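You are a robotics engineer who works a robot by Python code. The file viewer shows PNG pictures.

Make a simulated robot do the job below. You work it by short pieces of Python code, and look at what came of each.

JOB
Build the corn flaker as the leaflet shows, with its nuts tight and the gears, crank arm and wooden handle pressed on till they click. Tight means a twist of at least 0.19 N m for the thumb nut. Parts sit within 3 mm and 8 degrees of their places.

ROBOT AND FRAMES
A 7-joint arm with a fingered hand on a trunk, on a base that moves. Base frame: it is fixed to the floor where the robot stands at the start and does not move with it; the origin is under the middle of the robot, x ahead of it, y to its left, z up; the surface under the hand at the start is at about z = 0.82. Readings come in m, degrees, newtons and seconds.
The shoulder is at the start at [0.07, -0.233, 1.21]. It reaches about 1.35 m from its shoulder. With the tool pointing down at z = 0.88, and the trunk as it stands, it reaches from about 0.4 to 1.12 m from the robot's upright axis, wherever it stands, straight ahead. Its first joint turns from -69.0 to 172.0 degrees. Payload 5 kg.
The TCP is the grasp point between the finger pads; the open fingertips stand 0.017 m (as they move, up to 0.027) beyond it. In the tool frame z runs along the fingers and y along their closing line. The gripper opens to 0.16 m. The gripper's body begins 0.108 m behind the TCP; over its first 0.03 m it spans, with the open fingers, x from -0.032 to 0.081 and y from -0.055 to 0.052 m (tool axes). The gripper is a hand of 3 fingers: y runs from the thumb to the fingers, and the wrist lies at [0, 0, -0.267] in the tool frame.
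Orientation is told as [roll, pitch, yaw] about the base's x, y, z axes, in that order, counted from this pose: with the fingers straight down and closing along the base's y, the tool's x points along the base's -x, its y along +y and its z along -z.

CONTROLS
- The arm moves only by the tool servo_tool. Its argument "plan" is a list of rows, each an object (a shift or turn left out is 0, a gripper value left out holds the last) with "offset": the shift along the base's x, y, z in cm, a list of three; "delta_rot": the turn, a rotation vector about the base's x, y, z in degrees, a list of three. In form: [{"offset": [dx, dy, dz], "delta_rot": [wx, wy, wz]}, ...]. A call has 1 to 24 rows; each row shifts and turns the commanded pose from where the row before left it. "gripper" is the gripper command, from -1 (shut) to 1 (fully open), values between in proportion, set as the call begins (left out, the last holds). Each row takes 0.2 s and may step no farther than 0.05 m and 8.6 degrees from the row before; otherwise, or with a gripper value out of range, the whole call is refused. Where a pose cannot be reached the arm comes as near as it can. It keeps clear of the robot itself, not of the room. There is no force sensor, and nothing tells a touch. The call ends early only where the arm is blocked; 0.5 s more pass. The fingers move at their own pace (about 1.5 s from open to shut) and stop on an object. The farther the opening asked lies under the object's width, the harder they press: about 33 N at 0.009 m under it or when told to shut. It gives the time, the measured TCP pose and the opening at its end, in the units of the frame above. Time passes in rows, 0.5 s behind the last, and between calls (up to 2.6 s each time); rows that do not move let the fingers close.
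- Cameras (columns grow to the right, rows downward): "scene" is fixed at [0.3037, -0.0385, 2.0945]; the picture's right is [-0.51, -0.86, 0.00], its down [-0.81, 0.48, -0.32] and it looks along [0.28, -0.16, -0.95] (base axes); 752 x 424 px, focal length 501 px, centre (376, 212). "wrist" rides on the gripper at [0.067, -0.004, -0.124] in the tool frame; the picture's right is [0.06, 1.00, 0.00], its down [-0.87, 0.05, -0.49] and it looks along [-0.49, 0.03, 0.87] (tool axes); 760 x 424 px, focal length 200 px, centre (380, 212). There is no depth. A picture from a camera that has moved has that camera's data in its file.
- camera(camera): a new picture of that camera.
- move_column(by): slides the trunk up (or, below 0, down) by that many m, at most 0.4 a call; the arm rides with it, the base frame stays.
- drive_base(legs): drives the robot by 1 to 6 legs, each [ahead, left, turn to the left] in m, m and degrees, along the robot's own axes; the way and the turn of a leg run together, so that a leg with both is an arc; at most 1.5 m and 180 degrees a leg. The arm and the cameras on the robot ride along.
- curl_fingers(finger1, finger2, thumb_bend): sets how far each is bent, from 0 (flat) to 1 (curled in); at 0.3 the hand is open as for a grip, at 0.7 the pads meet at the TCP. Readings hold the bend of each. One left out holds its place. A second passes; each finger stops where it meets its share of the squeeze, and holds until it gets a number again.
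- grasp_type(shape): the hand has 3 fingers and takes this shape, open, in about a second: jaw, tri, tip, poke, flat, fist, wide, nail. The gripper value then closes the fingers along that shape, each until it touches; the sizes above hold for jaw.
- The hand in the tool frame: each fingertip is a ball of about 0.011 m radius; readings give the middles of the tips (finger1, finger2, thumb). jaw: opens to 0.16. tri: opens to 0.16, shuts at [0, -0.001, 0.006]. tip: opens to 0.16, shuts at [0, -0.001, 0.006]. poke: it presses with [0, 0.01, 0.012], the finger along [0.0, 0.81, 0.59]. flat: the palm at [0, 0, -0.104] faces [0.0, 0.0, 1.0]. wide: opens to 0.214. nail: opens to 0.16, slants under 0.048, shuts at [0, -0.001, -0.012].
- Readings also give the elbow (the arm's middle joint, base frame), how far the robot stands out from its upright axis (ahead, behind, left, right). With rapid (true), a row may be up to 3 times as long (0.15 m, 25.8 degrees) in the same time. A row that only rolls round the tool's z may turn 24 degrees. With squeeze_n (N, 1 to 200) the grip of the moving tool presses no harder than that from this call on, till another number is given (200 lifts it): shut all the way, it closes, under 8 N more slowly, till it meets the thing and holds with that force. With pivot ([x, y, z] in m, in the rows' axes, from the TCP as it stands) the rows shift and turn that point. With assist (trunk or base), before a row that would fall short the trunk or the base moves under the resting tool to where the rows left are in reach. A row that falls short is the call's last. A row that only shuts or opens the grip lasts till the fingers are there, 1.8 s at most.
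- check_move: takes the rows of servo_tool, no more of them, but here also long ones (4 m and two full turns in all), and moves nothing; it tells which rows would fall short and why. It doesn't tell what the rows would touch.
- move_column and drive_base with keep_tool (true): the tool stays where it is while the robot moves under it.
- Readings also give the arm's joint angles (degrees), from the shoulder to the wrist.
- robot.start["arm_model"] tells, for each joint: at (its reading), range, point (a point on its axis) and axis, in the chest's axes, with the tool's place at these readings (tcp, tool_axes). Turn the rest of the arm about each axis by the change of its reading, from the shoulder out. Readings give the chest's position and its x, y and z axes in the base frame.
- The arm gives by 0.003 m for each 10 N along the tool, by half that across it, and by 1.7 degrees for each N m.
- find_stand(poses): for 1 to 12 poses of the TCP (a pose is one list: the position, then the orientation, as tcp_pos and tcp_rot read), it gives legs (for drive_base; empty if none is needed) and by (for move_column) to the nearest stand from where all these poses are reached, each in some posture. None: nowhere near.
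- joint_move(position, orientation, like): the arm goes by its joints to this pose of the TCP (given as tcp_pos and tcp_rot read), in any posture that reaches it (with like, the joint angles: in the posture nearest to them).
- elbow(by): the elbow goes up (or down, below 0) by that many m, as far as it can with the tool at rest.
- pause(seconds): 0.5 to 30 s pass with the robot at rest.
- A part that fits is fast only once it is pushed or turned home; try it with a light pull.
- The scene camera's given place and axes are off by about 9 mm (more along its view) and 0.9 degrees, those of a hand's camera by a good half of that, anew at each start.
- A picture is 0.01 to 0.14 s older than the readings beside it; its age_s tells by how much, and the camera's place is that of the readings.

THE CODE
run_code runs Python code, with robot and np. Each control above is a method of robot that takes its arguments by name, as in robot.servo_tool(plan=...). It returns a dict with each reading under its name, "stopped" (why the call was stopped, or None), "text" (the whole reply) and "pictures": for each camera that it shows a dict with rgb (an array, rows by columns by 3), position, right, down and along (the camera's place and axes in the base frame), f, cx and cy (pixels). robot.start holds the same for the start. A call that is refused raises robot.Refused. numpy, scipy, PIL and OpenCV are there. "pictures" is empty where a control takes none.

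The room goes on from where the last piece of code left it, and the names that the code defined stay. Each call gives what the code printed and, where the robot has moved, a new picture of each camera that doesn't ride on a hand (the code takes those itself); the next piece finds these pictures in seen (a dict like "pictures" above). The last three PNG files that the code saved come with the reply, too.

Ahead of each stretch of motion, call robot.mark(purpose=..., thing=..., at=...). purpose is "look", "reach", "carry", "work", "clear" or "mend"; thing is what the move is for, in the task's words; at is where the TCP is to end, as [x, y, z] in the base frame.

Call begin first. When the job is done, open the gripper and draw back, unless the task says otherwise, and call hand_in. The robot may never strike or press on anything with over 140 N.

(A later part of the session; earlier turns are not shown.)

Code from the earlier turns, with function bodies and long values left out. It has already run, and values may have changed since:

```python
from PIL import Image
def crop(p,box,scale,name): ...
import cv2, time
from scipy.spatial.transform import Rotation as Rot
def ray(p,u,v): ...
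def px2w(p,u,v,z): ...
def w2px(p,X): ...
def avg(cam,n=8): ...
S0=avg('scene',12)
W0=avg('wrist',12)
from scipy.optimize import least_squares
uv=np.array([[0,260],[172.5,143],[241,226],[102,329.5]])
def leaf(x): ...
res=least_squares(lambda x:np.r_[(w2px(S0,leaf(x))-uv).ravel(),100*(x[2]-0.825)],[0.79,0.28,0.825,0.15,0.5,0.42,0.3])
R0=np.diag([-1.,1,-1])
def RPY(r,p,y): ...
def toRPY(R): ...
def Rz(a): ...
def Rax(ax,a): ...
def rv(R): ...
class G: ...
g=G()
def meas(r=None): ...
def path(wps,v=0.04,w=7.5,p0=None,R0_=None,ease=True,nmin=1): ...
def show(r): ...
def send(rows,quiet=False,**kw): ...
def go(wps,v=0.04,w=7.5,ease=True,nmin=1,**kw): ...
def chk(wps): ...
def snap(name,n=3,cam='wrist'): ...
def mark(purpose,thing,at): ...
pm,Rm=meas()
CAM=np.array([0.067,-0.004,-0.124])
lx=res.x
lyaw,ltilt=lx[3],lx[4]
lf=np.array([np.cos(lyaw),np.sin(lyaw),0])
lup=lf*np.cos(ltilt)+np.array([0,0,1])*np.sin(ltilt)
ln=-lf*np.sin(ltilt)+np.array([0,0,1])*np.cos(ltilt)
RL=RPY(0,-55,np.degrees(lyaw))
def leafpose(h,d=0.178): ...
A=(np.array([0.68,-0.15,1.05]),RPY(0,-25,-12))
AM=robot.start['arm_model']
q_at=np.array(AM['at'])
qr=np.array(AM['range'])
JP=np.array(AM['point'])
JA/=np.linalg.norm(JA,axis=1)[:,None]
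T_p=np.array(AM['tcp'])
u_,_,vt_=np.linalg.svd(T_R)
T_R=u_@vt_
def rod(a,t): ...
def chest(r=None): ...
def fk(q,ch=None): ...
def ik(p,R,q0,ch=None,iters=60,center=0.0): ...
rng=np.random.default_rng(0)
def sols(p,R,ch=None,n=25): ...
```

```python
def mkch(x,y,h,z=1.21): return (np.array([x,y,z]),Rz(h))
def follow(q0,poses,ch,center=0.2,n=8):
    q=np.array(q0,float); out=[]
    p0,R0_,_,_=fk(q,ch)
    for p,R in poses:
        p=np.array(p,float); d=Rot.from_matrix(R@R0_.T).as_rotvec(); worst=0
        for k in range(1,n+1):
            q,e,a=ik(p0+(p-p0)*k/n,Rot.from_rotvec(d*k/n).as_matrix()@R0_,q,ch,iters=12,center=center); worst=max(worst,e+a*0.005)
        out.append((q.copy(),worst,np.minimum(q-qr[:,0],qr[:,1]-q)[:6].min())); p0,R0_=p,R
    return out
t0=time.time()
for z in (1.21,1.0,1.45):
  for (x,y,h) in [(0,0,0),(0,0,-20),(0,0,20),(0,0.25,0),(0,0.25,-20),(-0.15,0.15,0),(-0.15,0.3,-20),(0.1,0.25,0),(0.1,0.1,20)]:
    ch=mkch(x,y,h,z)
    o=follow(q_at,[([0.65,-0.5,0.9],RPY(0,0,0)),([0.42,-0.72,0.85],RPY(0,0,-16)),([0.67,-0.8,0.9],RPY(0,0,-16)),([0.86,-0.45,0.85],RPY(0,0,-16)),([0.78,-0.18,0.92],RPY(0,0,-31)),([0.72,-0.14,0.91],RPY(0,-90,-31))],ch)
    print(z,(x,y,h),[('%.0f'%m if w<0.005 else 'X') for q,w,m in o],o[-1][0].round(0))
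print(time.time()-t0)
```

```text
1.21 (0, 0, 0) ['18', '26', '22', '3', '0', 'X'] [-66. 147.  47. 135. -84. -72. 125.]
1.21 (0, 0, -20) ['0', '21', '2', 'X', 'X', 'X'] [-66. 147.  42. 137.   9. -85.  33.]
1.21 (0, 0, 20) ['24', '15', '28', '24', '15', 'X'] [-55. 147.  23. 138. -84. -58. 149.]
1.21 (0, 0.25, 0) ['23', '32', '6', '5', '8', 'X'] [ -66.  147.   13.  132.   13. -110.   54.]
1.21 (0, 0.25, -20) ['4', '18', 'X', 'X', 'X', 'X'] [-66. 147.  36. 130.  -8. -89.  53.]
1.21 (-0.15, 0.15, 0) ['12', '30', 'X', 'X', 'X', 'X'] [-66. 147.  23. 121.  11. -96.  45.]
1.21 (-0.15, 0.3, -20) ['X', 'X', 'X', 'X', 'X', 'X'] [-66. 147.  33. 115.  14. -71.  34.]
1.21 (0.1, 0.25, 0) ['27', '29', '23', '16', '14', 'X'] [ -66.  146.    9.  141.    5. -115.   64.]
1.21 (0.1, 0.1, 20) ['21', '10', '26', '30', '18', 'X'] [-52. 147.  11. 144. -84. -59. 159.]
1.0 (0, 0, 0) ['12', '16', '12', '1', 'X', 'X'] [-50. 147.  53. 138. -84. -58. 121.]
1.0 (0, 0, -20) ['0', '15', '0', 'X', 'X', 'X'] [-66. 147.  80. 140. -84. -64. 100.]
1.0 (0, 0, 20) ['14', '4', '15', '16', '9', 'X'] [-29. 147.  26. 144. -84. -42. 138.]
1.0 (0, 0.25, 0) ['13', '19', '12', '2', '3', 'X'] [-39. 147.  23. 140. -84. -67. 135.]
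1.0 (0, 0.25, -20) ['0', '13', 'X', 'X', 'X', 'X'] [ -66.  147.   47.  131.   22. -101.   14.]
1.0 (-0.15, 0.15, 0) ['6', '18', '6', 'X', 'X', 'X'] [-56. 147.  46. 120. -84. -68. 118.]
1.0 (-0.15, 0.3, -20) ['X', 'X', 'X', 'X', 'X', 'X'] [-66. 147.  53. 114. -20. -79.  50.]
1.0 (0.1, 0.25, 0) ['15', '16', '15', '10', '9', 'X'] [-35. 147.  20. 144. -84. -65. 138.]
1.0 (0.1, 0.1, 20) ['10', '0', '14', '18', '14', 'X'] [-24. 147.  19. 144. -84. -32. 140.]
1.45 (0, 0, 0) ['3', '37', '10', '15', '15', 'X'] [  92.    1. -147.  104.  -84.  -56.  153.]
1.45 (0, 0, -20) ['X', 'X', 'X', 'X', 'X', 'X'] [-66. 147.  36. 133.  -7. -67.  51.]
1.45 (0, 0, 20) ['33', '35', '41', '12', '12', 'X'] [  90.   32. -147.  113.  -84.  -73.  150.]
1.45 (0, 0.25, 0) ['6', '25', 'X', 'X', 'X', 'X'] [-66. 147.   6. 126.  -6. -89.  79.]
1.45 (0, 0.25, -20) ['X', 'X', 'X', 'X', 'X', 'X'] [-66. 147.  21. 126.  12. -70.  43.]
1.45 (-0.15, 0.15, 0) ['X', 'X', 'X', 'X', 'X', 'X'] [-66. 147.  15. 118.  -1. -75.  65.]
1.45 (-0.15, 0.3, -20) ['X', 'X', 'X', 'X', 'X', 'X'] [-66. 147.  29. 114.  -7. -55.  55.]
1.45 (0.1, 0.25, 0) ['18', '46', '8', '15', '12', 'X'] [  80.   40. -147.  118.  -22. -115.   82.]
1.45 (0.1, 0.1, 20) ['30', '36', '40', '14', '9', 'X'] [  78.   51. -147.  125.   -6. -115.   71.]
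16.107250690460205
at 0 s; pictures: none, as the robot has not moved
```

```python
KK=np.array([[[0,-a[2],a[1]],[a[2],0,-a[0]],[-a[1],a[0],0]] for a in JA]); KK2=KK@KK
def fkb(Q,ch):
    n=len(Q); R=np.repeat(ch[1][None],n,0); t=np.repeat(ch[0][None],n,0); pts=[];axs=[]
    for i in range(7):
        pts.append(R@JP[i]+t); axs.append(R@JA[i]); th=np.radians(Q[:,i]-q_at[i])[:,None,None]
        Ri=np.eye(3)+np.sin(th)*KK[i]+(1-np.cos(th))*KK2[i]
        t=t+(R@(JP[i]-Ri@JP[i])[...,None])[...,0]; R=R@Ri
    return R@T_p+t,R@T_R,np.stack(pts,1),np.stack(axs,1)
def ikb(p,R,ch,n=300,iters=40,Q=None):
    Q=rng.uniform(qr[:,0],qr[:,1],(n,7)) if Q is None else Q.copy()
    for it in range(iters):
        pp,RR,pts,axs=fkb(Q,ch)
        e=np.c_[p-pp,0.3*Rot.from_matrix(R@RR.transpose(0,2,1)).as_rotvec()]
        J=np.concatenate([np.cross(axs,pp[:,None]-pts),0.3*axs],2).transpose(0,2,1)
        dq=(J.transpose(0,2,1)@np.linalg.solve(J@J.transpose(0,2,1)+1e-4*np.eye(6),e[...,None]))[...,0]
        m=np.abs(dq).max(1,keepdims=True); dq*=np.minimum(1,0.5/(m+1e-9))
        Q=Q+np.degrees(dq); Q[:,6]=(Q[:,6]+180)%360-180; Q=np.clip(Q,qr[:,0],qr[:,1])
    pp,RR,pts,axs=fkb(Q,ch)
    e=np.linalg.norm(np.c_[p-pp,0.3*Rot.from_matrix(R@RR.transpose(0,2,1)).as_rotvec()],axis=1)
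    return Q[e<0.002],pts[e<0.002]
from scipy.cluster.hierarchy import fcluster,linkage
def branches(p,R,ch,n=300,pr=True):
    Q,pts=ikb(np.array(p,float),R,ch,n)
    if len(Q)<2: 
        if pr: print('    none')
        return []
    lab=fcluster(linkage(Q[:,:6],'single'),35,'distance'); out=[]
    mg=np.minimum(Q-qr[:,0],qr[:,1]-Q)[:,:6].min(1)
    for l in np.unique(lab):
        idx=np.where(lab==l)[0]; i=idx[mg[idx].argmax()]; out.append((mg[i],Q[i],pts[i,3]))
    out.sort(key=lambda a:-a[0])
    if pr:
        for m,q,e in out[:4]: print('    m%3.0f'%m,q.round(0),'elbow',e.round(2))
    return out
t0=time.time()
for st in [(0,0,0,1.21),(0,0,0,1.5),(0.1,0.15,0,1.5),(0.1,0.25,0,1.35),(0,0.2,-30,1.5),(0.1,-0.1,30,1.4)]:
    ch=mkch(*st); print('STAND',st)
    for nm,p,R in [('tray',[0.62,-0.45,0.85],RPY(0,0,-16)),('frame',[0.78,-0.18,0.93],RPY(0,0,-31)),('level',[0.72,-0.14,0.91],RPY(0,-90,-31)),('leaf',leafpose(0.14),RL)]:
        print(' ',nm); branches(p,R,ch)
print(time.time()-t0)
```

```text
STAND (0, 0, 0, 1.21)
  tray
    m 21 [-44. 126.  25. 119. -56.  11.  69.] elbow [ 0.33 -0.67  1.44]
    m 11 [123. -12. 134. 119.  45.  13.  97.] elbow [ 0.54 -0.14  1.49]
    m 11 [ 124.   63. -136.  118.  -70.    7.   66.] elbow [ 0.31 -0.71  1.35]
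  frame
    m 19 [ 120.   30. -128.  102.  -63.   21.   99.] elbow [ 0.51 -0.48  1.45]
    m  0 [-66. 147.  62. 101. -73.  17.  96.] elbow [ 0.52 -0.51  1.4 ]
  level
    m 15 [   2.   -8.  -34.  123.   68.  -11. -128.] elbow [ 0.11 -0.13  0.66]
  leaf
    m 18 [ 51.  -4. -54. 102.  -2. -97. -39.] elbow [ 0.52 -0.16  0.88]
    m 17 [ 116.   -6. -113.   98.  -66.  -33.   96.] elbow [ 0.57 -0.13  1.44]
STAND (0, 0, 0, 1.5)
  tray
    m 26 [  81.   61. -116.  103.  -58.  -12.   56.] elbow [ 0.36 -0.7   1.44]
    m 10 [ 91. -13. 132. 104.  49.  -8. 108.] elbow [ 0.62 -0.13  1.49]
    m  2 [   6.    3.   21.  106.    3. -113.  -97.] elbow [ 0.16 -0.27  0.95]
  frame
    m 25 [  93.   30. -122.   92.  -59.    1.   93.] elbow [ 0.57 -0.48  1.51]
  level
    m 20 [ -5.  -2. -33.  94.  64.   3. -93.] elbow [ 0.05 -0.19  0.94]
  leaf
    m 29 [ 55.   6. -83.  91. -10. -77.  -1.] elbow [ 0.53 -0.25  1.19]
STAND (0.1, 0.15, 0, 1.5)
  tray
    m 30 [  80.   77. -117.  105.  -54.  -11.   41.] elbow [ 0.32 -0.62  1.46]
    m 22 [ 86.   0. 125. 105.  56. -12.  94.] elbow [ 0.73 -0.11  1.45]
    m  2 [   5.    3.   39.  107.   -0. -113. -113.] elbow [ 0.24 -0.14  0.95]
    m  0 [-66. 129.  -0. 107. -18.  -1.  58.] elbow [ 0.5  -0.52  1.61]
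  frame
    m 24 [  93.   48. -123.  106.  -60.   -6.   86.] elbow [ 0.56 -0.48  1.51]
    m  0 [107. -17. 147. 107.  37.   2. 128.] elbow [0.7  0.06 1.63]
  level
    m 29 [-19.   6. -22. 108.  54.   2. -90.] elbow [ 0.02 -0.12  0.96]
  leaf
    m 32 [ 60.  20. -89. 112. -50. -81.  45.] elbow [ 0.64 -0.23  1.24]
STAND (0.1, 0.25, 0, 1.35)
  tray
    m 32 [-34. 111.  -5. 106. -47.   6.  40.] elbow [ 0.31 -0.5   1.5 ]
    m 27 [101.  10. 120. 105.  57.   3.  83.] elbow [ 0.71 -0.1   1.44]
    m 13 [ 113.   87. -133.  104.  -71.   -3.   32.] elbow [ 0.23 -0.54  1.35]
  frame
    m 17 [ 112.   57. -130.  109.  -66.    5.   80.] elbow [ 0.48 -0.43  1.46]
    m 12 [-54. 134.  24. 111. -47.  11.  86.] elbow [ 0.51 -0.37  1.57]
    m  8 [118. -12. 139. 111.  42.  12. 118.] elbow [0.67 0.11 1.59]
  level
    m 18 [-16.  23. -26. 126.  65. -17. -94.] elbow [ 0.06 -0.19  0.84]
  leaf
    m 18 [ 22.   4. -24. 126. -65. -93.  -7.] elbow [ 0.41 -0.    0.84]
    m 18 [ 112.    9. -129.  126.  -63.  -55.  107.] elbow [ 0.69 -0.04  1.54]
STAND (0, 0.2, -30, 1.5)
  tray
    m 26 [  84.   29. -118.   73.  -58.    4.   32.] elbow [ 0.26 -0.49  1.43]
    m 10 [  27.    0.    3.   78.   -2. -105. -104.] elbow [ 0.19 -0.18  1.02]
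    m  4 [ 93. -19. 141.  75.  42.  14. 105.] elbow [ 0.49 -0.16  1.5 ]
  frame
    m 24 [  91.    4. -122.   68.  -60.   12.   68.] elbow [ 0.43 -0.32  1.49]
    m  6 [  33.  -11.  -18.   75.    6. -109.  -73.] elbow [ 0.29 -0.1   1.06]
  level
    m 30 [  9.   7. -54.  88.  54.  -8. -82.] elbow [ 0.02 -0.12  0.95]
    m  9 [  73.    1. -138.   89.  -43. -106.   92.] elbow [ 0.41 -0.28  1.32]
  leaf
    m 19 [ 52.  -4. -86.  91. -12. -63. -15.] elbow [ 0.36 -0.19  1.16]
STAND (0.1, -0.1, 30, 1.4)
  tray
    m 10 [ 84.   7. 118. 134.  73. -23.  87.] elbow [ 0.8  -0.08  1.33]
    m 10 [ 103.  108. -131.  134.  -71.  -22.   69.] elbow [ 0.42 -0.8   1.35]
    m  4 [-62.  66.  41. 133. -80. -24.  68.] elbow [ 0.39 -0.8   1.28]
  frame
    m 17 [ 108.   65. -129.  125.  -67.   -6.  116.] elbow [ 0.74 -0.57  1.46]
    m 13 [-53. 130.  18. 126. -43.  -2. 121.] elbow [ 0.76 -0.47  1.6 ]
    m  6 [116. -11. 141. 126.  40.  -2. 139.] elbow [0.67 0.07 1.62]
  level
    m 12 [ -19.  -10.  -18.  118.   72.   10. -107.] elbow [ 0.1  -0.24  0.87]
  leaf
    m 13 [  50.   26.  -69.  112.    1. -102.   -8.] elbow [ 0.73 -0.25  1.08]
    m  9 [ 111.   -2. -138.  108.  -74.  -36.  135.] elbow [0.71 0.05 1.58]
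    m  0 [  19.  -22.  -24.  107.   84.  -42. -147.] elbow [0.33 0.03 0.93]
6.204697847366333
at 0 s; pictures: none, as the robot has not moved
```

```python
def best(p,R,ch,seed,n=40,sp=35):
    Q=np.clip(np.array(seed)+rng.normal(0,sp,(n,7)),qr[:,0],qr[:,1])
    Q,pts=ikb(np.array(p,float),R,ch,Q=Q,iters=25)
    ok=(Q[:,2]<-40)&(Q[:,0]>25)&(pts[:,3,2]>1.0) if len(Q) else []
    if not np.any(ok): return -1,None
    Q=Q[ok]; mg=np.minimum(Q-qr[:,0],qr[:,1]-Q)[:,:6].min(1); return mg.max(),Q[mg.argmax()]
keys=[('trayC',[0.62,-0.45,0.85],RPY(0,0,-16)),('plate',[0.43,-0.68,0.84],RPY(0,0,-16)),('hop',[0.66,-0.8,0.9],RPY(0,0,-16)),('far',[0.86,-0.46,0.84],RPY(0,0,-16)),('nut',[0.52,-0.34,0.84],RPY(0,0,-16)),('frame',[0.78,-0.18,0.93],RPY(0,0,-31)),('lid',[0.78,-0.18,1.08],RPY(0,0,-31)),('level',[0.70,-0.13,0.91],RPY(0,-90,-31))]
t0=time.time(); out=[]
for z in (1.2,1.35,1.5):
  for x in (-0.15,0,0.12):
    for y in (-0.2,0,0.2,0.35):
      for h in (-40,-20,0,20):
        ch=mkch(x,y,h,z)
        m=[best(p,R,ch,[90,35,-120,95,-50,-20 if nm!='level' else -95,90],n=24)[0] for nm,p,R in keys]
        out.append(((x,y,h,z),m))
print(time.time()-t0)
print('down only'); 
for st,m in sorted(out,key=lambda a:-min(a[1][:-1]))[:12]: print(st,np.round(m))
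print('level')
for st,m in sorted(out,key=lambda a:-min(a[1][-1],a[1][0]))[:12]: print(st,np.round(m))
```

```text
50.44926738739014
down only
(0, 0, -20, 1.5) [27. 28. 25. 25. 25. 24. 24. -1.]
(0, -0.2, 0, 1.5) [26. 24. 25. 27. 23. 23. 24. -1.]
(0.12, 0, -20, 1.5) [25. 30. 24. 27. 23. 24. 25. -1.]
(0, 0, 0, 1.5) [27. 33. 26. 26. 26. 22. 22. -1.]
(0.12, 0.2, -20, 1.5) [27. 30. 23. 26. 28. 25. 20. -1.]
(-0.15, -0.2, 20, 1.5) [27. 32. 25. 27. 27. 20. 20. -1.]
(-0.15, -0.2, 0, 1.5) [27. 28. 24. 22. 26. 23. 20.  4.]
(0, 0.2, 0, 1.5) [27. 35. 23. 25. 30. 21. 19. -1.]
(0, -0.2, 20, 1.5) [26. 20. 30. 26. 18. 25. 20. -1.]
(-0.15, 0, 20, 1.5) [28. 46. 28. 25. 30. 24. 18. -1.]
(0, 0, -20, 1.35) [22. 20. 18. 22. 21. 24. 22. -1.]
(0.12, 0.2, 0, 1.5) [30. 41. 26. 23. 25. 24. 17. -1.]
level
(-0.15, 0.2, -20, 1.2) [17. 14. -1. -1. 17. 15.  4. 17.]
(0, 0.35, -40, 1.2) [16. 12. -1. -1. 19. 17. 14. 17.]
(-0.15, 0.2, -20, 1.35) [21. 20. -1. -1. 21. 18. 15. 15.]
(-0.15, 0.2, -20, 1.5) [20. 25. -1. -1. 27. 21. 19. 14.]
(-0.15, 0.35, 0, 1.35) [19. 17. -1. -1. 18. 16. 11. 14.]
(-0.15, 0, -20, 1.5) [25. 27. -1. -1. 27. 13. 15. 13.]
(-0.15, 0.35, -20, 1.2) [13.  6. -1. -1. 15. 10. -1. 14.]
(-0.15, 0.2, -40, 1.2) [13. 15. -1. -1. 20. -1. -1. 20.]
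(0, 0.35, -20, 1.2) [15. 11. -1. -1. 14. 13. 10. 12.]
(0, 0.2, -40, 1.2) [20. 17. -1. -1. 22. 16. 14. 12.]
(-0.15, 0.35, 0, 1.2) [11.  7. -1. -1.  9.  8.  4. 18.]
(-0.15, 0.35, 0, 1.5) [27. 24. -1. -1. 29. 23. 18. 11.]
at 0 s; pictures: none, as the robot has not moved
```

```python
A=(np.array([0.70,-0.14,1.08]),RPY(0,-20,-15))
for z in (1.21,1.5):
    ch=mkch(0.003,-0.006,0,z); m,q=best(A[0],A[1],ch,[90,35,-120,95,-50,-20,90],n=100); print(z,m,q.round(0))
    for s_ in np.linspace(0,1,7):
        p,R,pts,_=fk(q_at+(q-q_at)*s_,ch); print('   ',p.round(2),toRPY(R).round(0),'elbow',pts[3].round(2))
# sill / wall by two views
def tri(obs):
    A_=np.zeros((3,3));b=np.zeros(3)
    for p,(u,v) in obs:
        d=ray(p,u,v); d/=np.linalg.norm(d); M=np.eye(3)-np.outer(d,d); A_+=M; b+=M@p['position']
    X=np.linalg.solve(A_,b); return X,[ (w2px(p,X)-np.array(uv_)).round(1) for p,uv_ in obs]
print('yellow gear',tri([(S0,(478,199)),(W0,(368.5,84))]))
print('blue gear',tri([(S0,(408.3,140.6)),(W0,(393.4,207.5))]))
print('stud FL top',tri([(S0,(298.2,193)),(W0,(592,237))]))
for uv_ in [(0,205),(240,145),(420,103)]: print(uv_,[px2w(S0,*uv_,z).round(2) for z in (0.85,0.9,0.95,1.0)])
for uv_ in [(280,222),(400,245),(470,272)]: print(uv_,[px2w(W0,*uv_,z).round(2) for z in (0.85,0.9,0.95,1.0)])
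```

```text
1.21 20.446904690799457 [ 139.   28. -126.  123.  -64.   11.  103.]
    [ 0.64 -0.47  1.14] [-0. -0. -0.] elbow [ 0.24 -0.61  1.59]
    [ 0.57 -0.6   1.11] [ 14.  -5. -25.] elbow [ 0.07 -0.73  1.48]
    [ 0.57 -0.56  1.01] [ 30.   3. -35.] elbow [ 0.05 -0.79  1.3 ]
    [ 0.64 -0.39  0.96] [ 39.  10. -30.] elbow [ 0.17 -0.79  1.18]
    [ 0.67 -0.2   0.98] [ 36.   9. -19.] elbow [ 0.35 -0.72  1.21]
    [ 0.67 -0.1   1.02] [ 21.  -1. -13.] elbow [ 0.46 -0.61  1.37]
    [ 0.7  -0.14  1.08] [  0. -20. -15.] elbow [ 0.42 -0.47  1.58]
1.5 20.71588645676745 [ 109.   28. -126.  121.  -63.  -18.  104.]
    [ 0.64 -0.47  1.43] [-0. -0. -0.] elbow [ 0.24 -0.61  1.88]
    [ 0.57 -0.62  1.35] [  9.  -4. -26.] elbow [ 0.1  -0.73  1.77]
    [ 0.55 -0.6   1.2 ] [ 20.   3. -40.] elbow [ 0.07 -0.79  1.59]
    [ 0.6  -0.44  1.08] [ 25.  11. -40.] elbow [ 0.16 -0.79  1.44]
    [ 0.64 -0.25  1.05] [ 24.  11. -32.] elbow [ 0.33 -0.72  1.4 ]
    [ 0.65 -0.13  1.04] [ 15.   0. -23.] elbow [ 0.49 -0.61  1.48]
    [ 0.7  -0.14  1.08] [ -0. -20. -15.] elbow [ 0.56 -0.47  1.65]
yellow gear (array([ 0.55884267, -0.49764426,  0.86027691]), [array([-1.2, -0.4]), array([-1.2, -2. ])])
blue gear (array([ 0.79316234, -0.43189824,  0.86164054]), [array([0. , 0.1]), array([-0. ,  0.1])])
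stud FL top (array([ 0.76555527, -0.09640559,  0.9788748 ]), [array([-0.3, -0.9]), array([ 0.4, -1.2])])
(0, 205) [array([1.19, 0.59, 0.85]), array([1.15, 0.56, 0.9 ]), array([1.12, 0.54, 0.95]), array([1.08, 0.51, 1.  ])]
(240, 145) [array([ 1.02, -0.03,  0.85]), array([ 0.99, -0.03,  0.9 ]), array([ 0.96, -0.03,  0.95]), array([ 0.94, -0.03,  1.  ])]
(420, 103) [array([ 0.88, -0.53,  0.85]), array([ 0.86, -0.51,  0.9 ]), array([ 0.83, -0.49,  0.95]), array([ 0.81, -0.47,  1.  ])]
(280, 222) [array([ 0.86, -0.7 ,  0.85]), array([ 0.82, -0.67,  0.9 ]), array([ 0.79, -0.65,  0.95]), array([ 0.76, -0.62,  1.  ])]
(400, 245) [array([ 0.91, -0.4 ,  0.85]), array([ 0.87, -0.41,  0.9 ]), array([ 0.83, -0.42,  0.95]), array([ 0.79, -0.43,  1.  ])]
(470, 272) [array([ 0.99, -0.2 ,  0.85]), array([ 0.94, -0.23,  0.9 ]), array([ 0.89, -0.26,  0.95]), array([ 0.84, -0.3 ,  1.  ])]
at 0 s; pictures: none, as the robot has not moved
```

```python
A=(np.array([0.74,-0.15,1.10]),RPY(0,-10,-15))
mark('look','leaflet',leafpose(0.23))
r=robot.move_column(by=0.29); g.last=r; g.p=g.p+np.array([0,0,0.29]); show(r)
snap('W1',2)
m,q=best(A[0],A[1],chest(),[90,35,-120,95,-50,-20,90],n=100); print(m,q)
def jmove(p,R,like=None):
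    kw={} if like is None else {'like':[float(x) for x in like]}
    r=robot.joint_move(position=[float(x) for x in p],orientation=[float(x) for x in toRPY(R)],**kw); g.last=r; g.p=np.array(p,float); g.R=R; show(r); return r
r=jmove(A[0],A[1],q); print(r['text'])
p=snap('A',3); crop(p,(0,0,760,424),2,'a.png')
chk([(leafpose(0.23,0.26),RL),(leafpose(0.23),RL),(leafpose(0.06),RL)])
```

```text
t 4.1 stop None tcp [0.6501, -0.4717, 1.4238] [0.1, 0.1, 0.1] w 0.1599 | err mm [ 1.9 -1.1  0.8] deg [0.1 0.1 0.1] | q [-19.2, 135.9, 21.3, 111.5, -67.1, 37.2, 46.0]
21.978278815004913 [ 110.25690911   29.81474802 -124.6135988   112.45108289  -62.02172118
   -2.62443924   94.10996652]
t 15.4 stop None tcp [0.7398, -0.1502, 1.0997] [0.3, -10.1, -15.0] w 0.16 | err mm [-0.2 -0.2 -0.3] deg [ 0.26 -0.17  0.05] | q [108.6, 31.0, -121.4, 113.0, -64.8, -4.0, 94.2]
clock: 15.4
tcp_pos: [0.7398, -0.1502, 1.0997]
tcp_rot: [0.3, -10.1, -15.0]
grip_width: 0.16
shape: jaw
bend: [0.3, 0.3, 0.3]
fingertips: [[0.0155, 0.0906, 0.0058], [-0.0147, 0.0898, 0.0059], [0.0001, -0.0923, 0.0046]]
joint angles: [108.6, 31.0, -121.4, 113.0, -64.8, -4.0, 94.2]
elbow: [0.55, -0.494, 1.6402]
trunk travel left (down, up): [-0.89, 0.05]
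robot x, y, heading: [-0.0018, 0.0006, -0.1]
stands out: [0.794, 0.28, 0.28, 0.595]
chest position: [0.0073, -0.0035, 1.4996]
chest axes: [[1.0, 0.0, -0.0048], [0.0, 1.0, 0.0034], [0.0048, -0.0034, 1.0]]
every row is in reach
fingertips at the last pose, as now bent (base frame): [[0.785, 0.372, 0.934], [0.802, 0.374, 0.959], [0.822, 0.193, 0.947]]
at 15 s; pictures: scene, a.png
```

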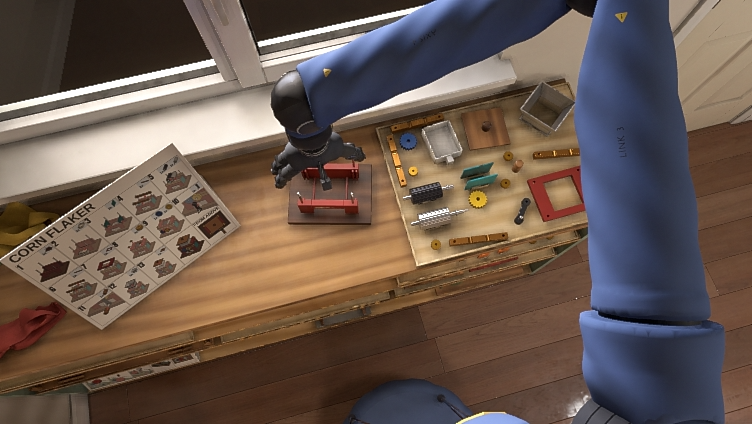

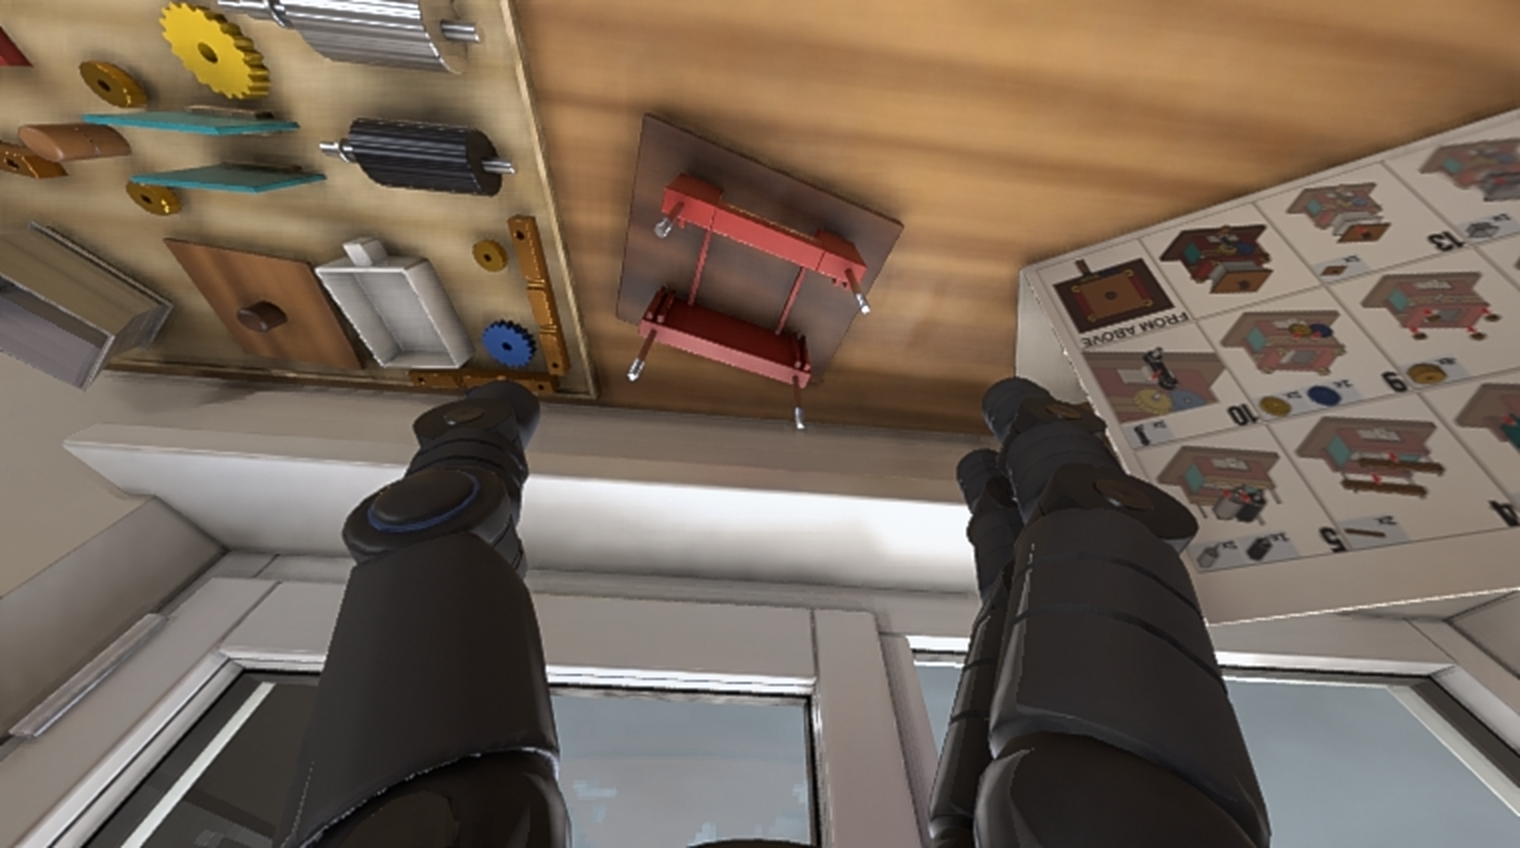

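```python
PA=g.pics['A']; snap('S1',4,'scene')
print('leaf BR',tri([(S0,(241,226)),(W0,(590,225)),(PA,(510.5,135))]))
print('leaf TR',tri([(S0,(172.5,143)),(W0,(688,375)),(PA,(604,312))]))
print('blue',tri([(W0,(393.4,207.5)),(PA,(253.5,173.5))]))
print('yellow',tri([(W0,(368.5,84)),(PA,(103.5,27))]))
print('base FR',tri([(W0,(502,147)),(PA,(323,57))]))
print('sill end',tri([(g.pics['S1'],(517,81)),(PA,(32,221))]))
crop(PA,(290,40,470,230),6,'a.png'); crop(PA,(0,0,310,210),5,'b.png'); crop(g.pics['W1'],(150,0,650,280),3,'c.png')
```

```text
leaf BR (array([0.8217913 , 0.06987244, 0.83750198]), [array([-1.2, -1.6]), array([ 1.2, -1.3]), array([-1.4, -0.7])])
leaf TR (array([0.96790939, 0.09282106, 1.09220976]), [array([-0.4, -1.7]), array([ 1.3, -2.3]), array([-0.8,  0.2])])
blue (array([ 0.79930666, -0.43003445,  0.84618584]), [array([ 0.1, -0.7]), array([0.1, 0.8])])
yellow (array([ 0.55975663, -0.49596253,  0.8467378 ]), [array([ 0.2, -0.7]), array([0.7, 1.1])])
base FR (array([ 0.65046468, -0.22031373,  0.83804636]), [array([ 0.6, -1. ]), array([0.2, 1.7])])
sill end (array([ 0.75193617, -0.72893777,  0.97401653]), [array([-0.2, -0.6]), array([-0.7, -0.8])])
at 15 s; pictures: a.png, b.png, c.png
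```

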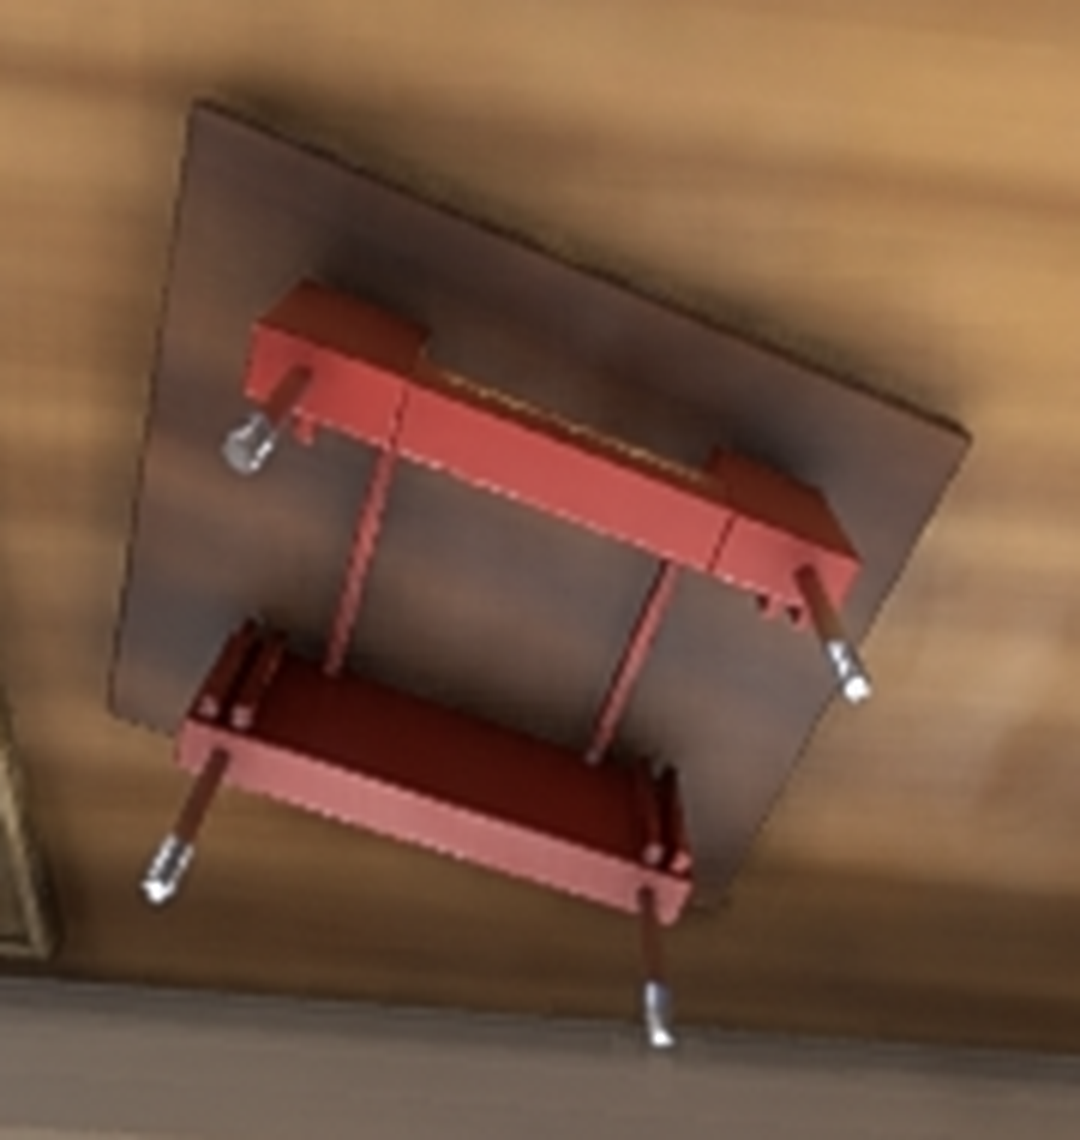

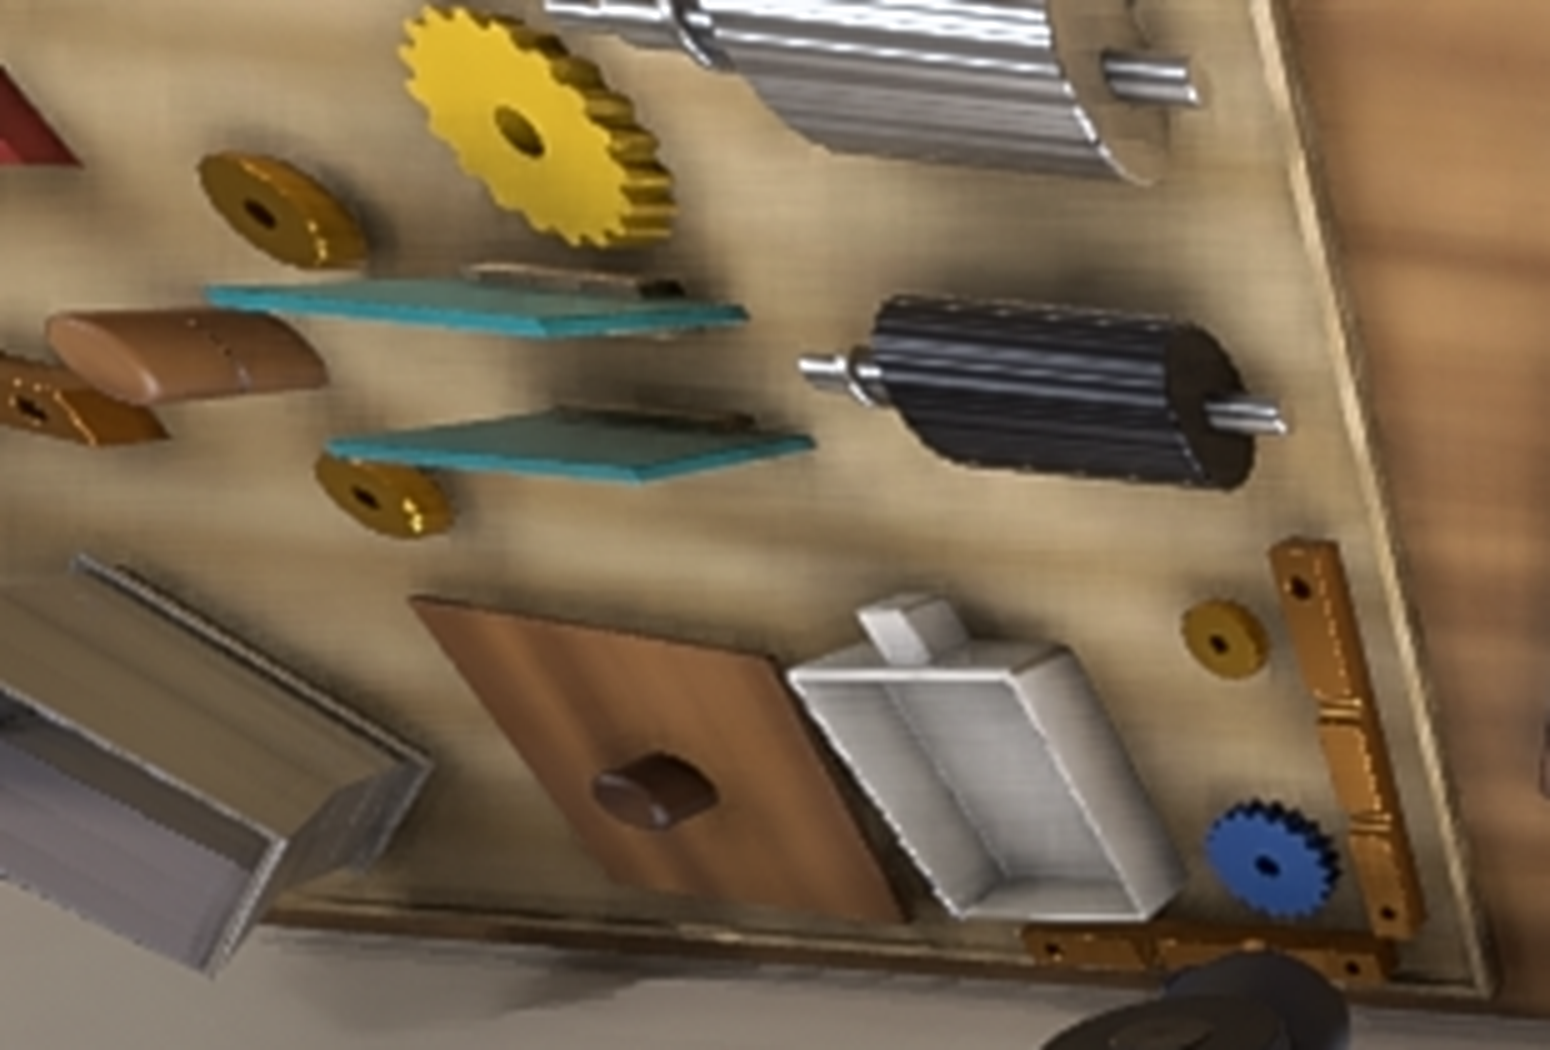

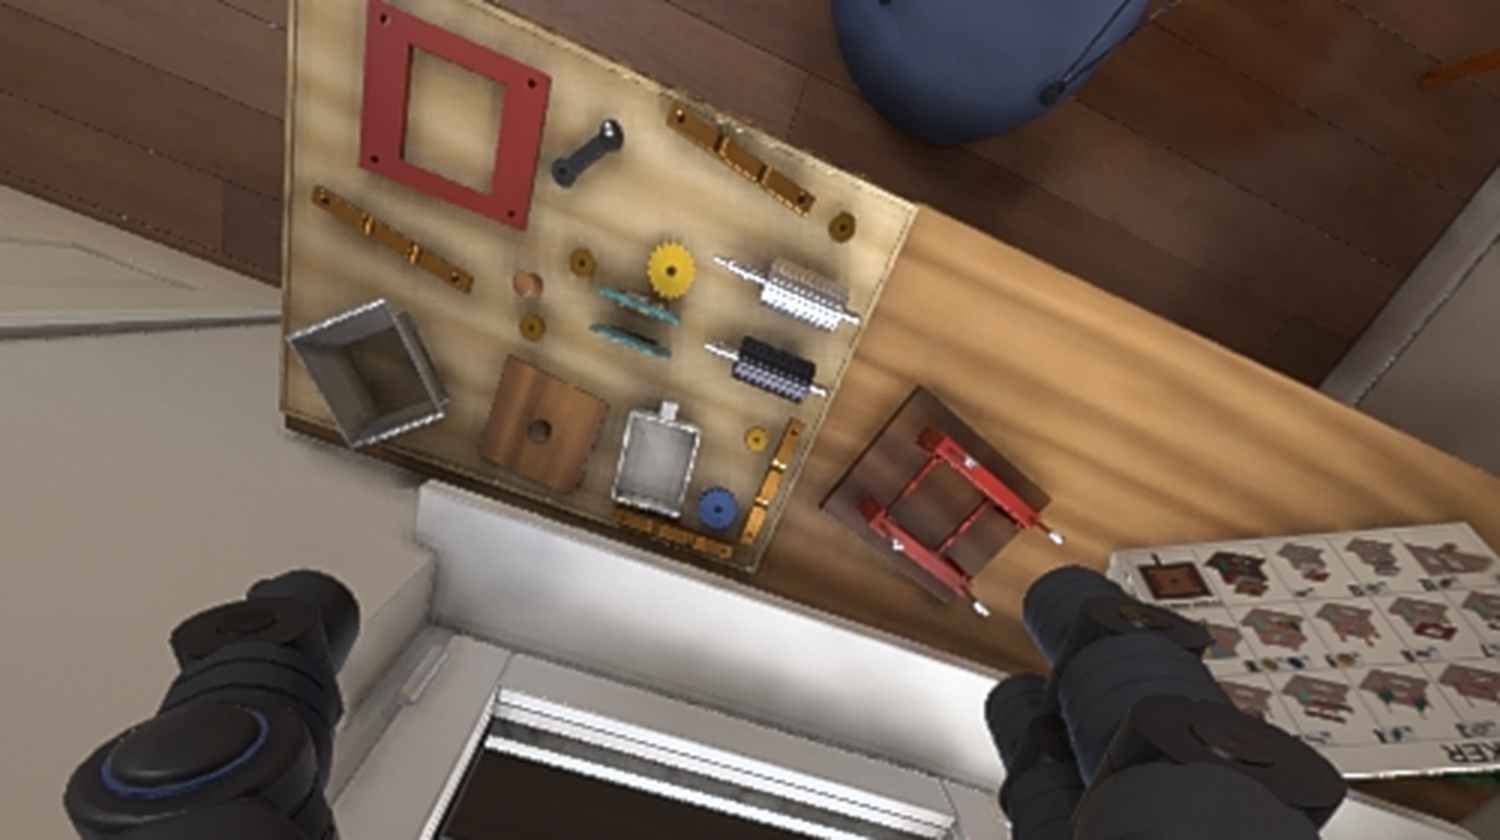

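```python
lx[2]=0.832
go([(leafpose(0.235,0.18),RL)],v=0.045); snap('L1',5)
go([(leafpose(0.125,0.18),RL)]); snap('L2',5)
def leafimg(p,u0,u1,h0,h1,sc=4000):
    r_=np.array([np.sin(lyaw),-np.cos(lyaw),0])
    U,Hh=np.meshgrid(np.arange(u0,u1,1/sc),np.arange(h1,h0,-1/sc))
    X=lx[:3]+U[...,None]*r_+Hh[...,None]*lup
    uv=w2px(p,X).astype(np.float32)
    im=cv2.remap(p['rgb'],uv[...,0],uv[...,1],cv2.INTER_LANCZOS4)
    return np.clip(im*1.4,0,255).astype(np.uint8)
Image.fromarray(leafimg(g.pics['L1'],-0.22,0.22,0.08,0.30)).save('a.png')
Image.fromarray(leafimg(g.pics['L2'],-0.22,0.22,-0.01,0.21)).save('b.png')
```

```text
t 18.9 stop None tcp [0.8883, 0.2971, 1.1088] [0.0, -54.8, 9.4] w 0.16 | err mm [ 0.4 -0.1 -0.5] deg [-0.03  0.2   0.28] | q [99.5, -9.3, -120.9, 87.2, -55.5, -44.2, 86.9]
t 20.2 stop None tcp [0.8332, 0.2896, 1.0143] [-0.1, -55.0, 9.4] w 0.16 | err mm [-0.3  1.2  0.2] deg [-0.06 -0.01  0.2 ] | q [90.9, -9.3, -121.8, 88.8, -56.8, -53.6, 88.3]
at 20 s; pictures: scene, a.png, b.png
```

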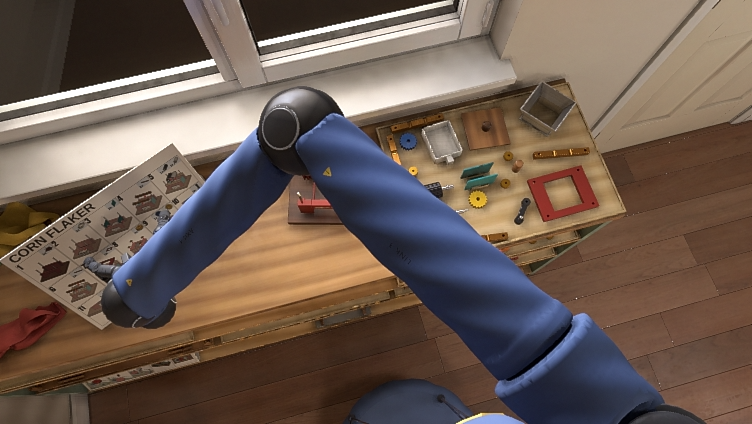

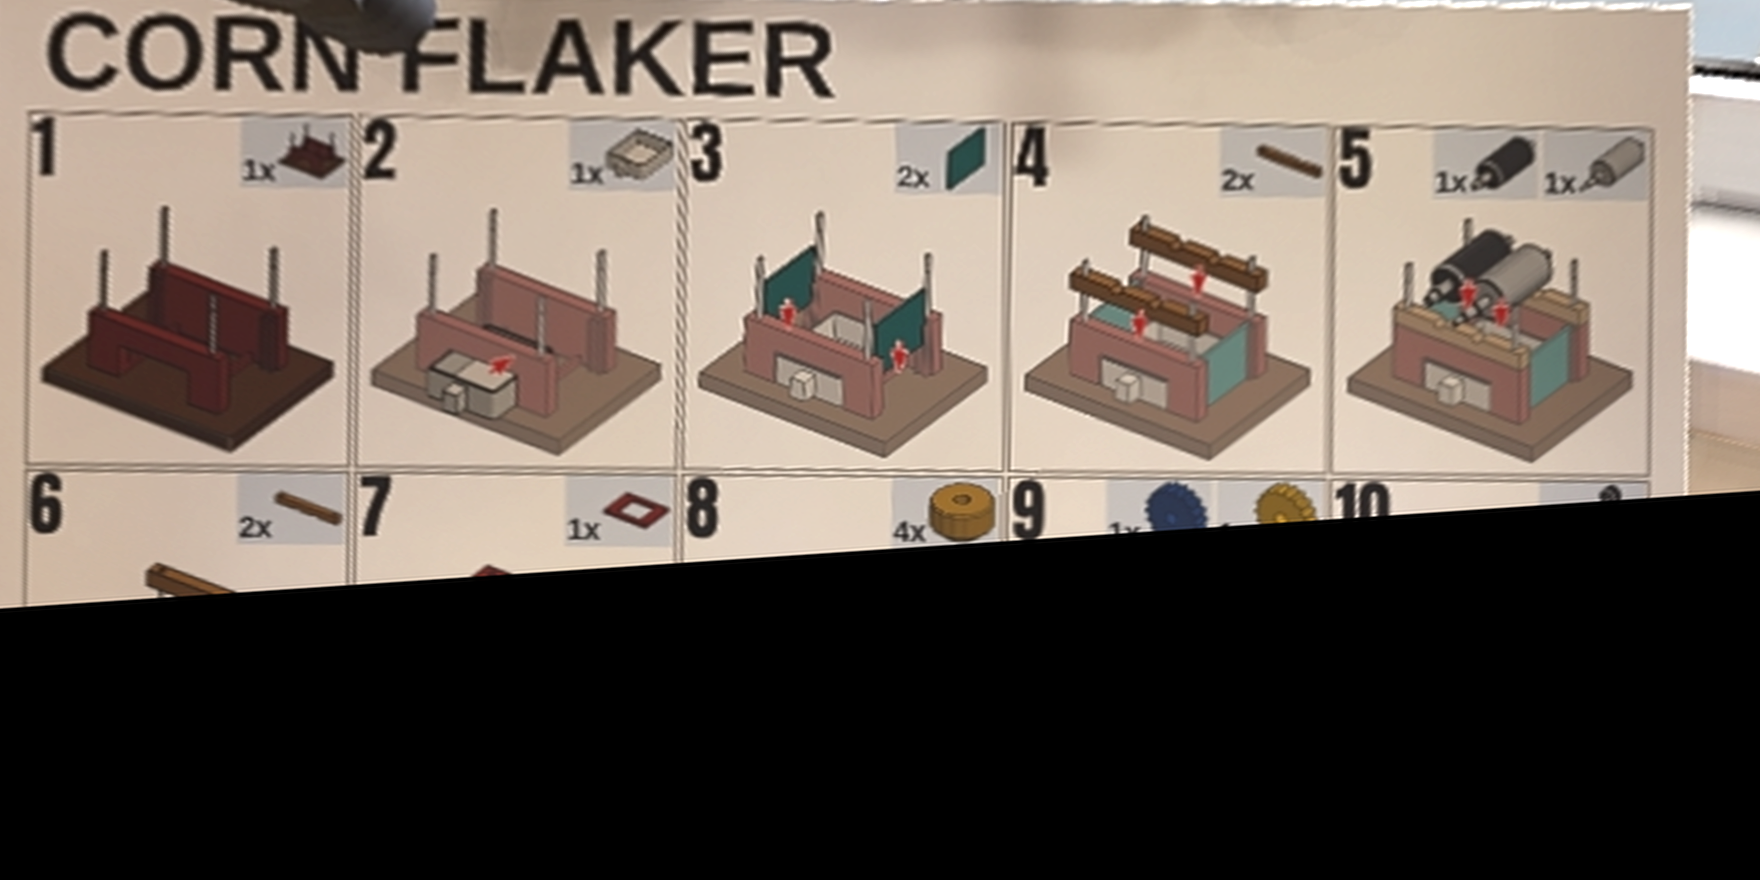

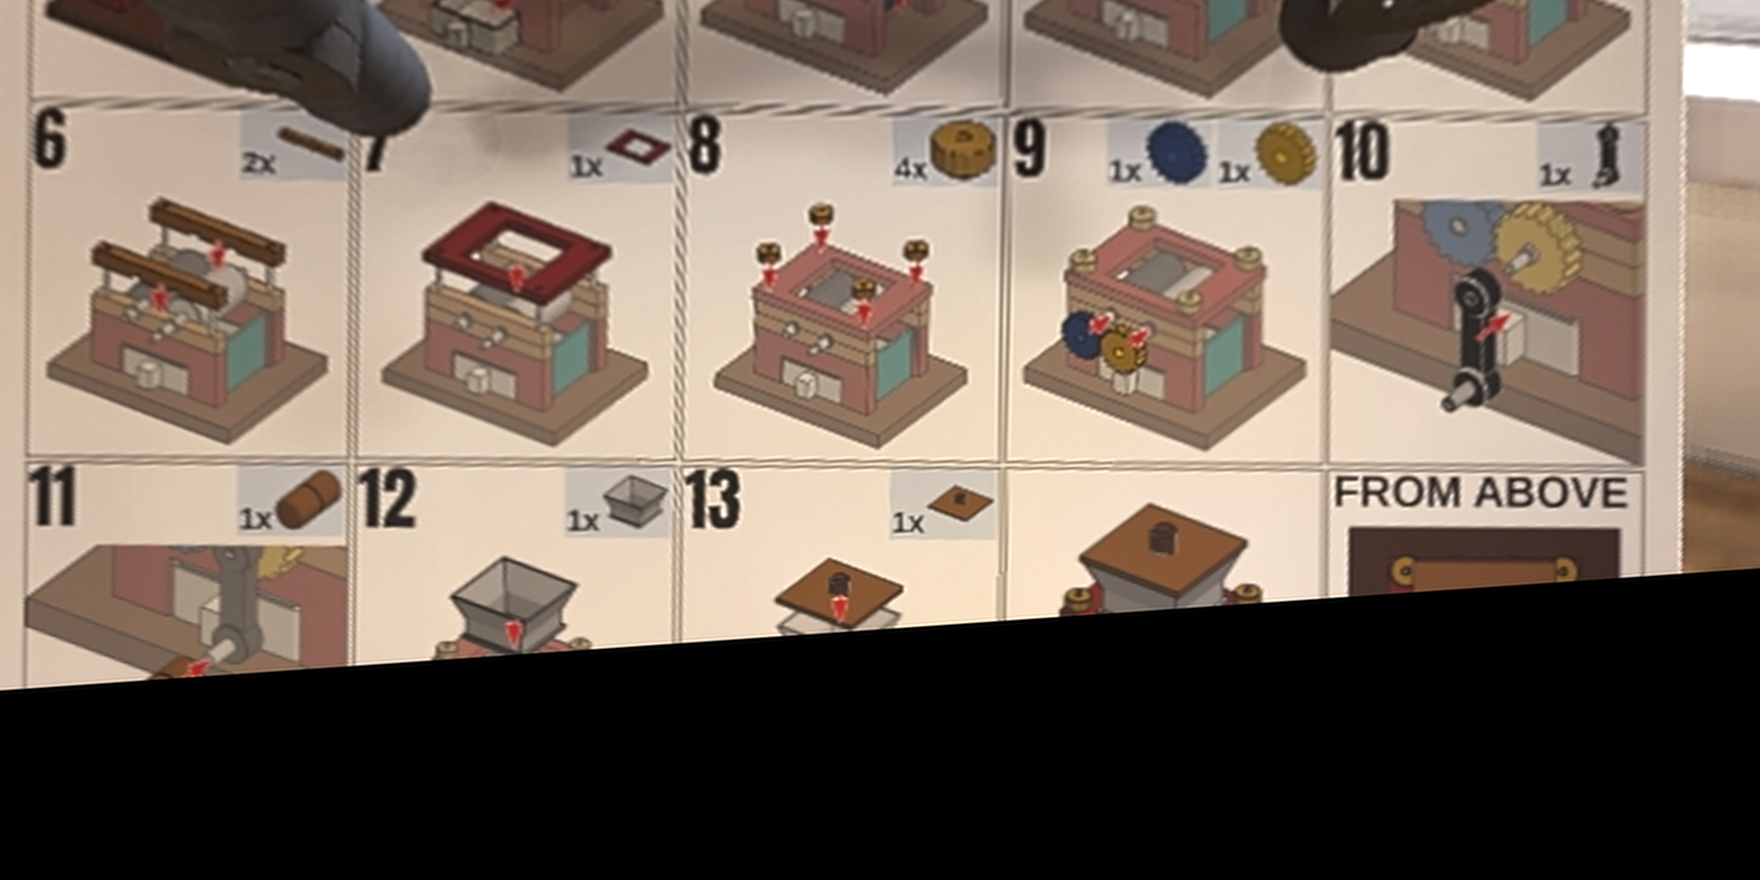

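```python
go([(leafpose(0.055,0.18),RL)]); snap('L3',5)
Image.fromarray(leafimg(g.pics['L3'],-0.22,0.22,-0.005,0.11)).save('a.png')
Image.fromarray(np.hstack([leafimg(g.pics['L2'],-0.215,-0.045,0.095,0.185,9000)])).save('b.png')
Image.fromarray(np.hstack([leafimg(g.pics['L1'],0.03,0.2,0.18,0.27,9000)])).save('c.png')
```

```text
t 21.0 stop None tcp [0.7971, 0.2827, 0.9525] [-0.2, -55.0, 9.4] w 0.16 | err mm [-1.8 -0.2 -1. ] deg [-0.11 -0.02  0.12] | q [84.4, -8.8, -121.9, 88.8, -56.5, -60.1, 87.0]
at 21 s; pictures: scene, a.png, b.png, c.png
```

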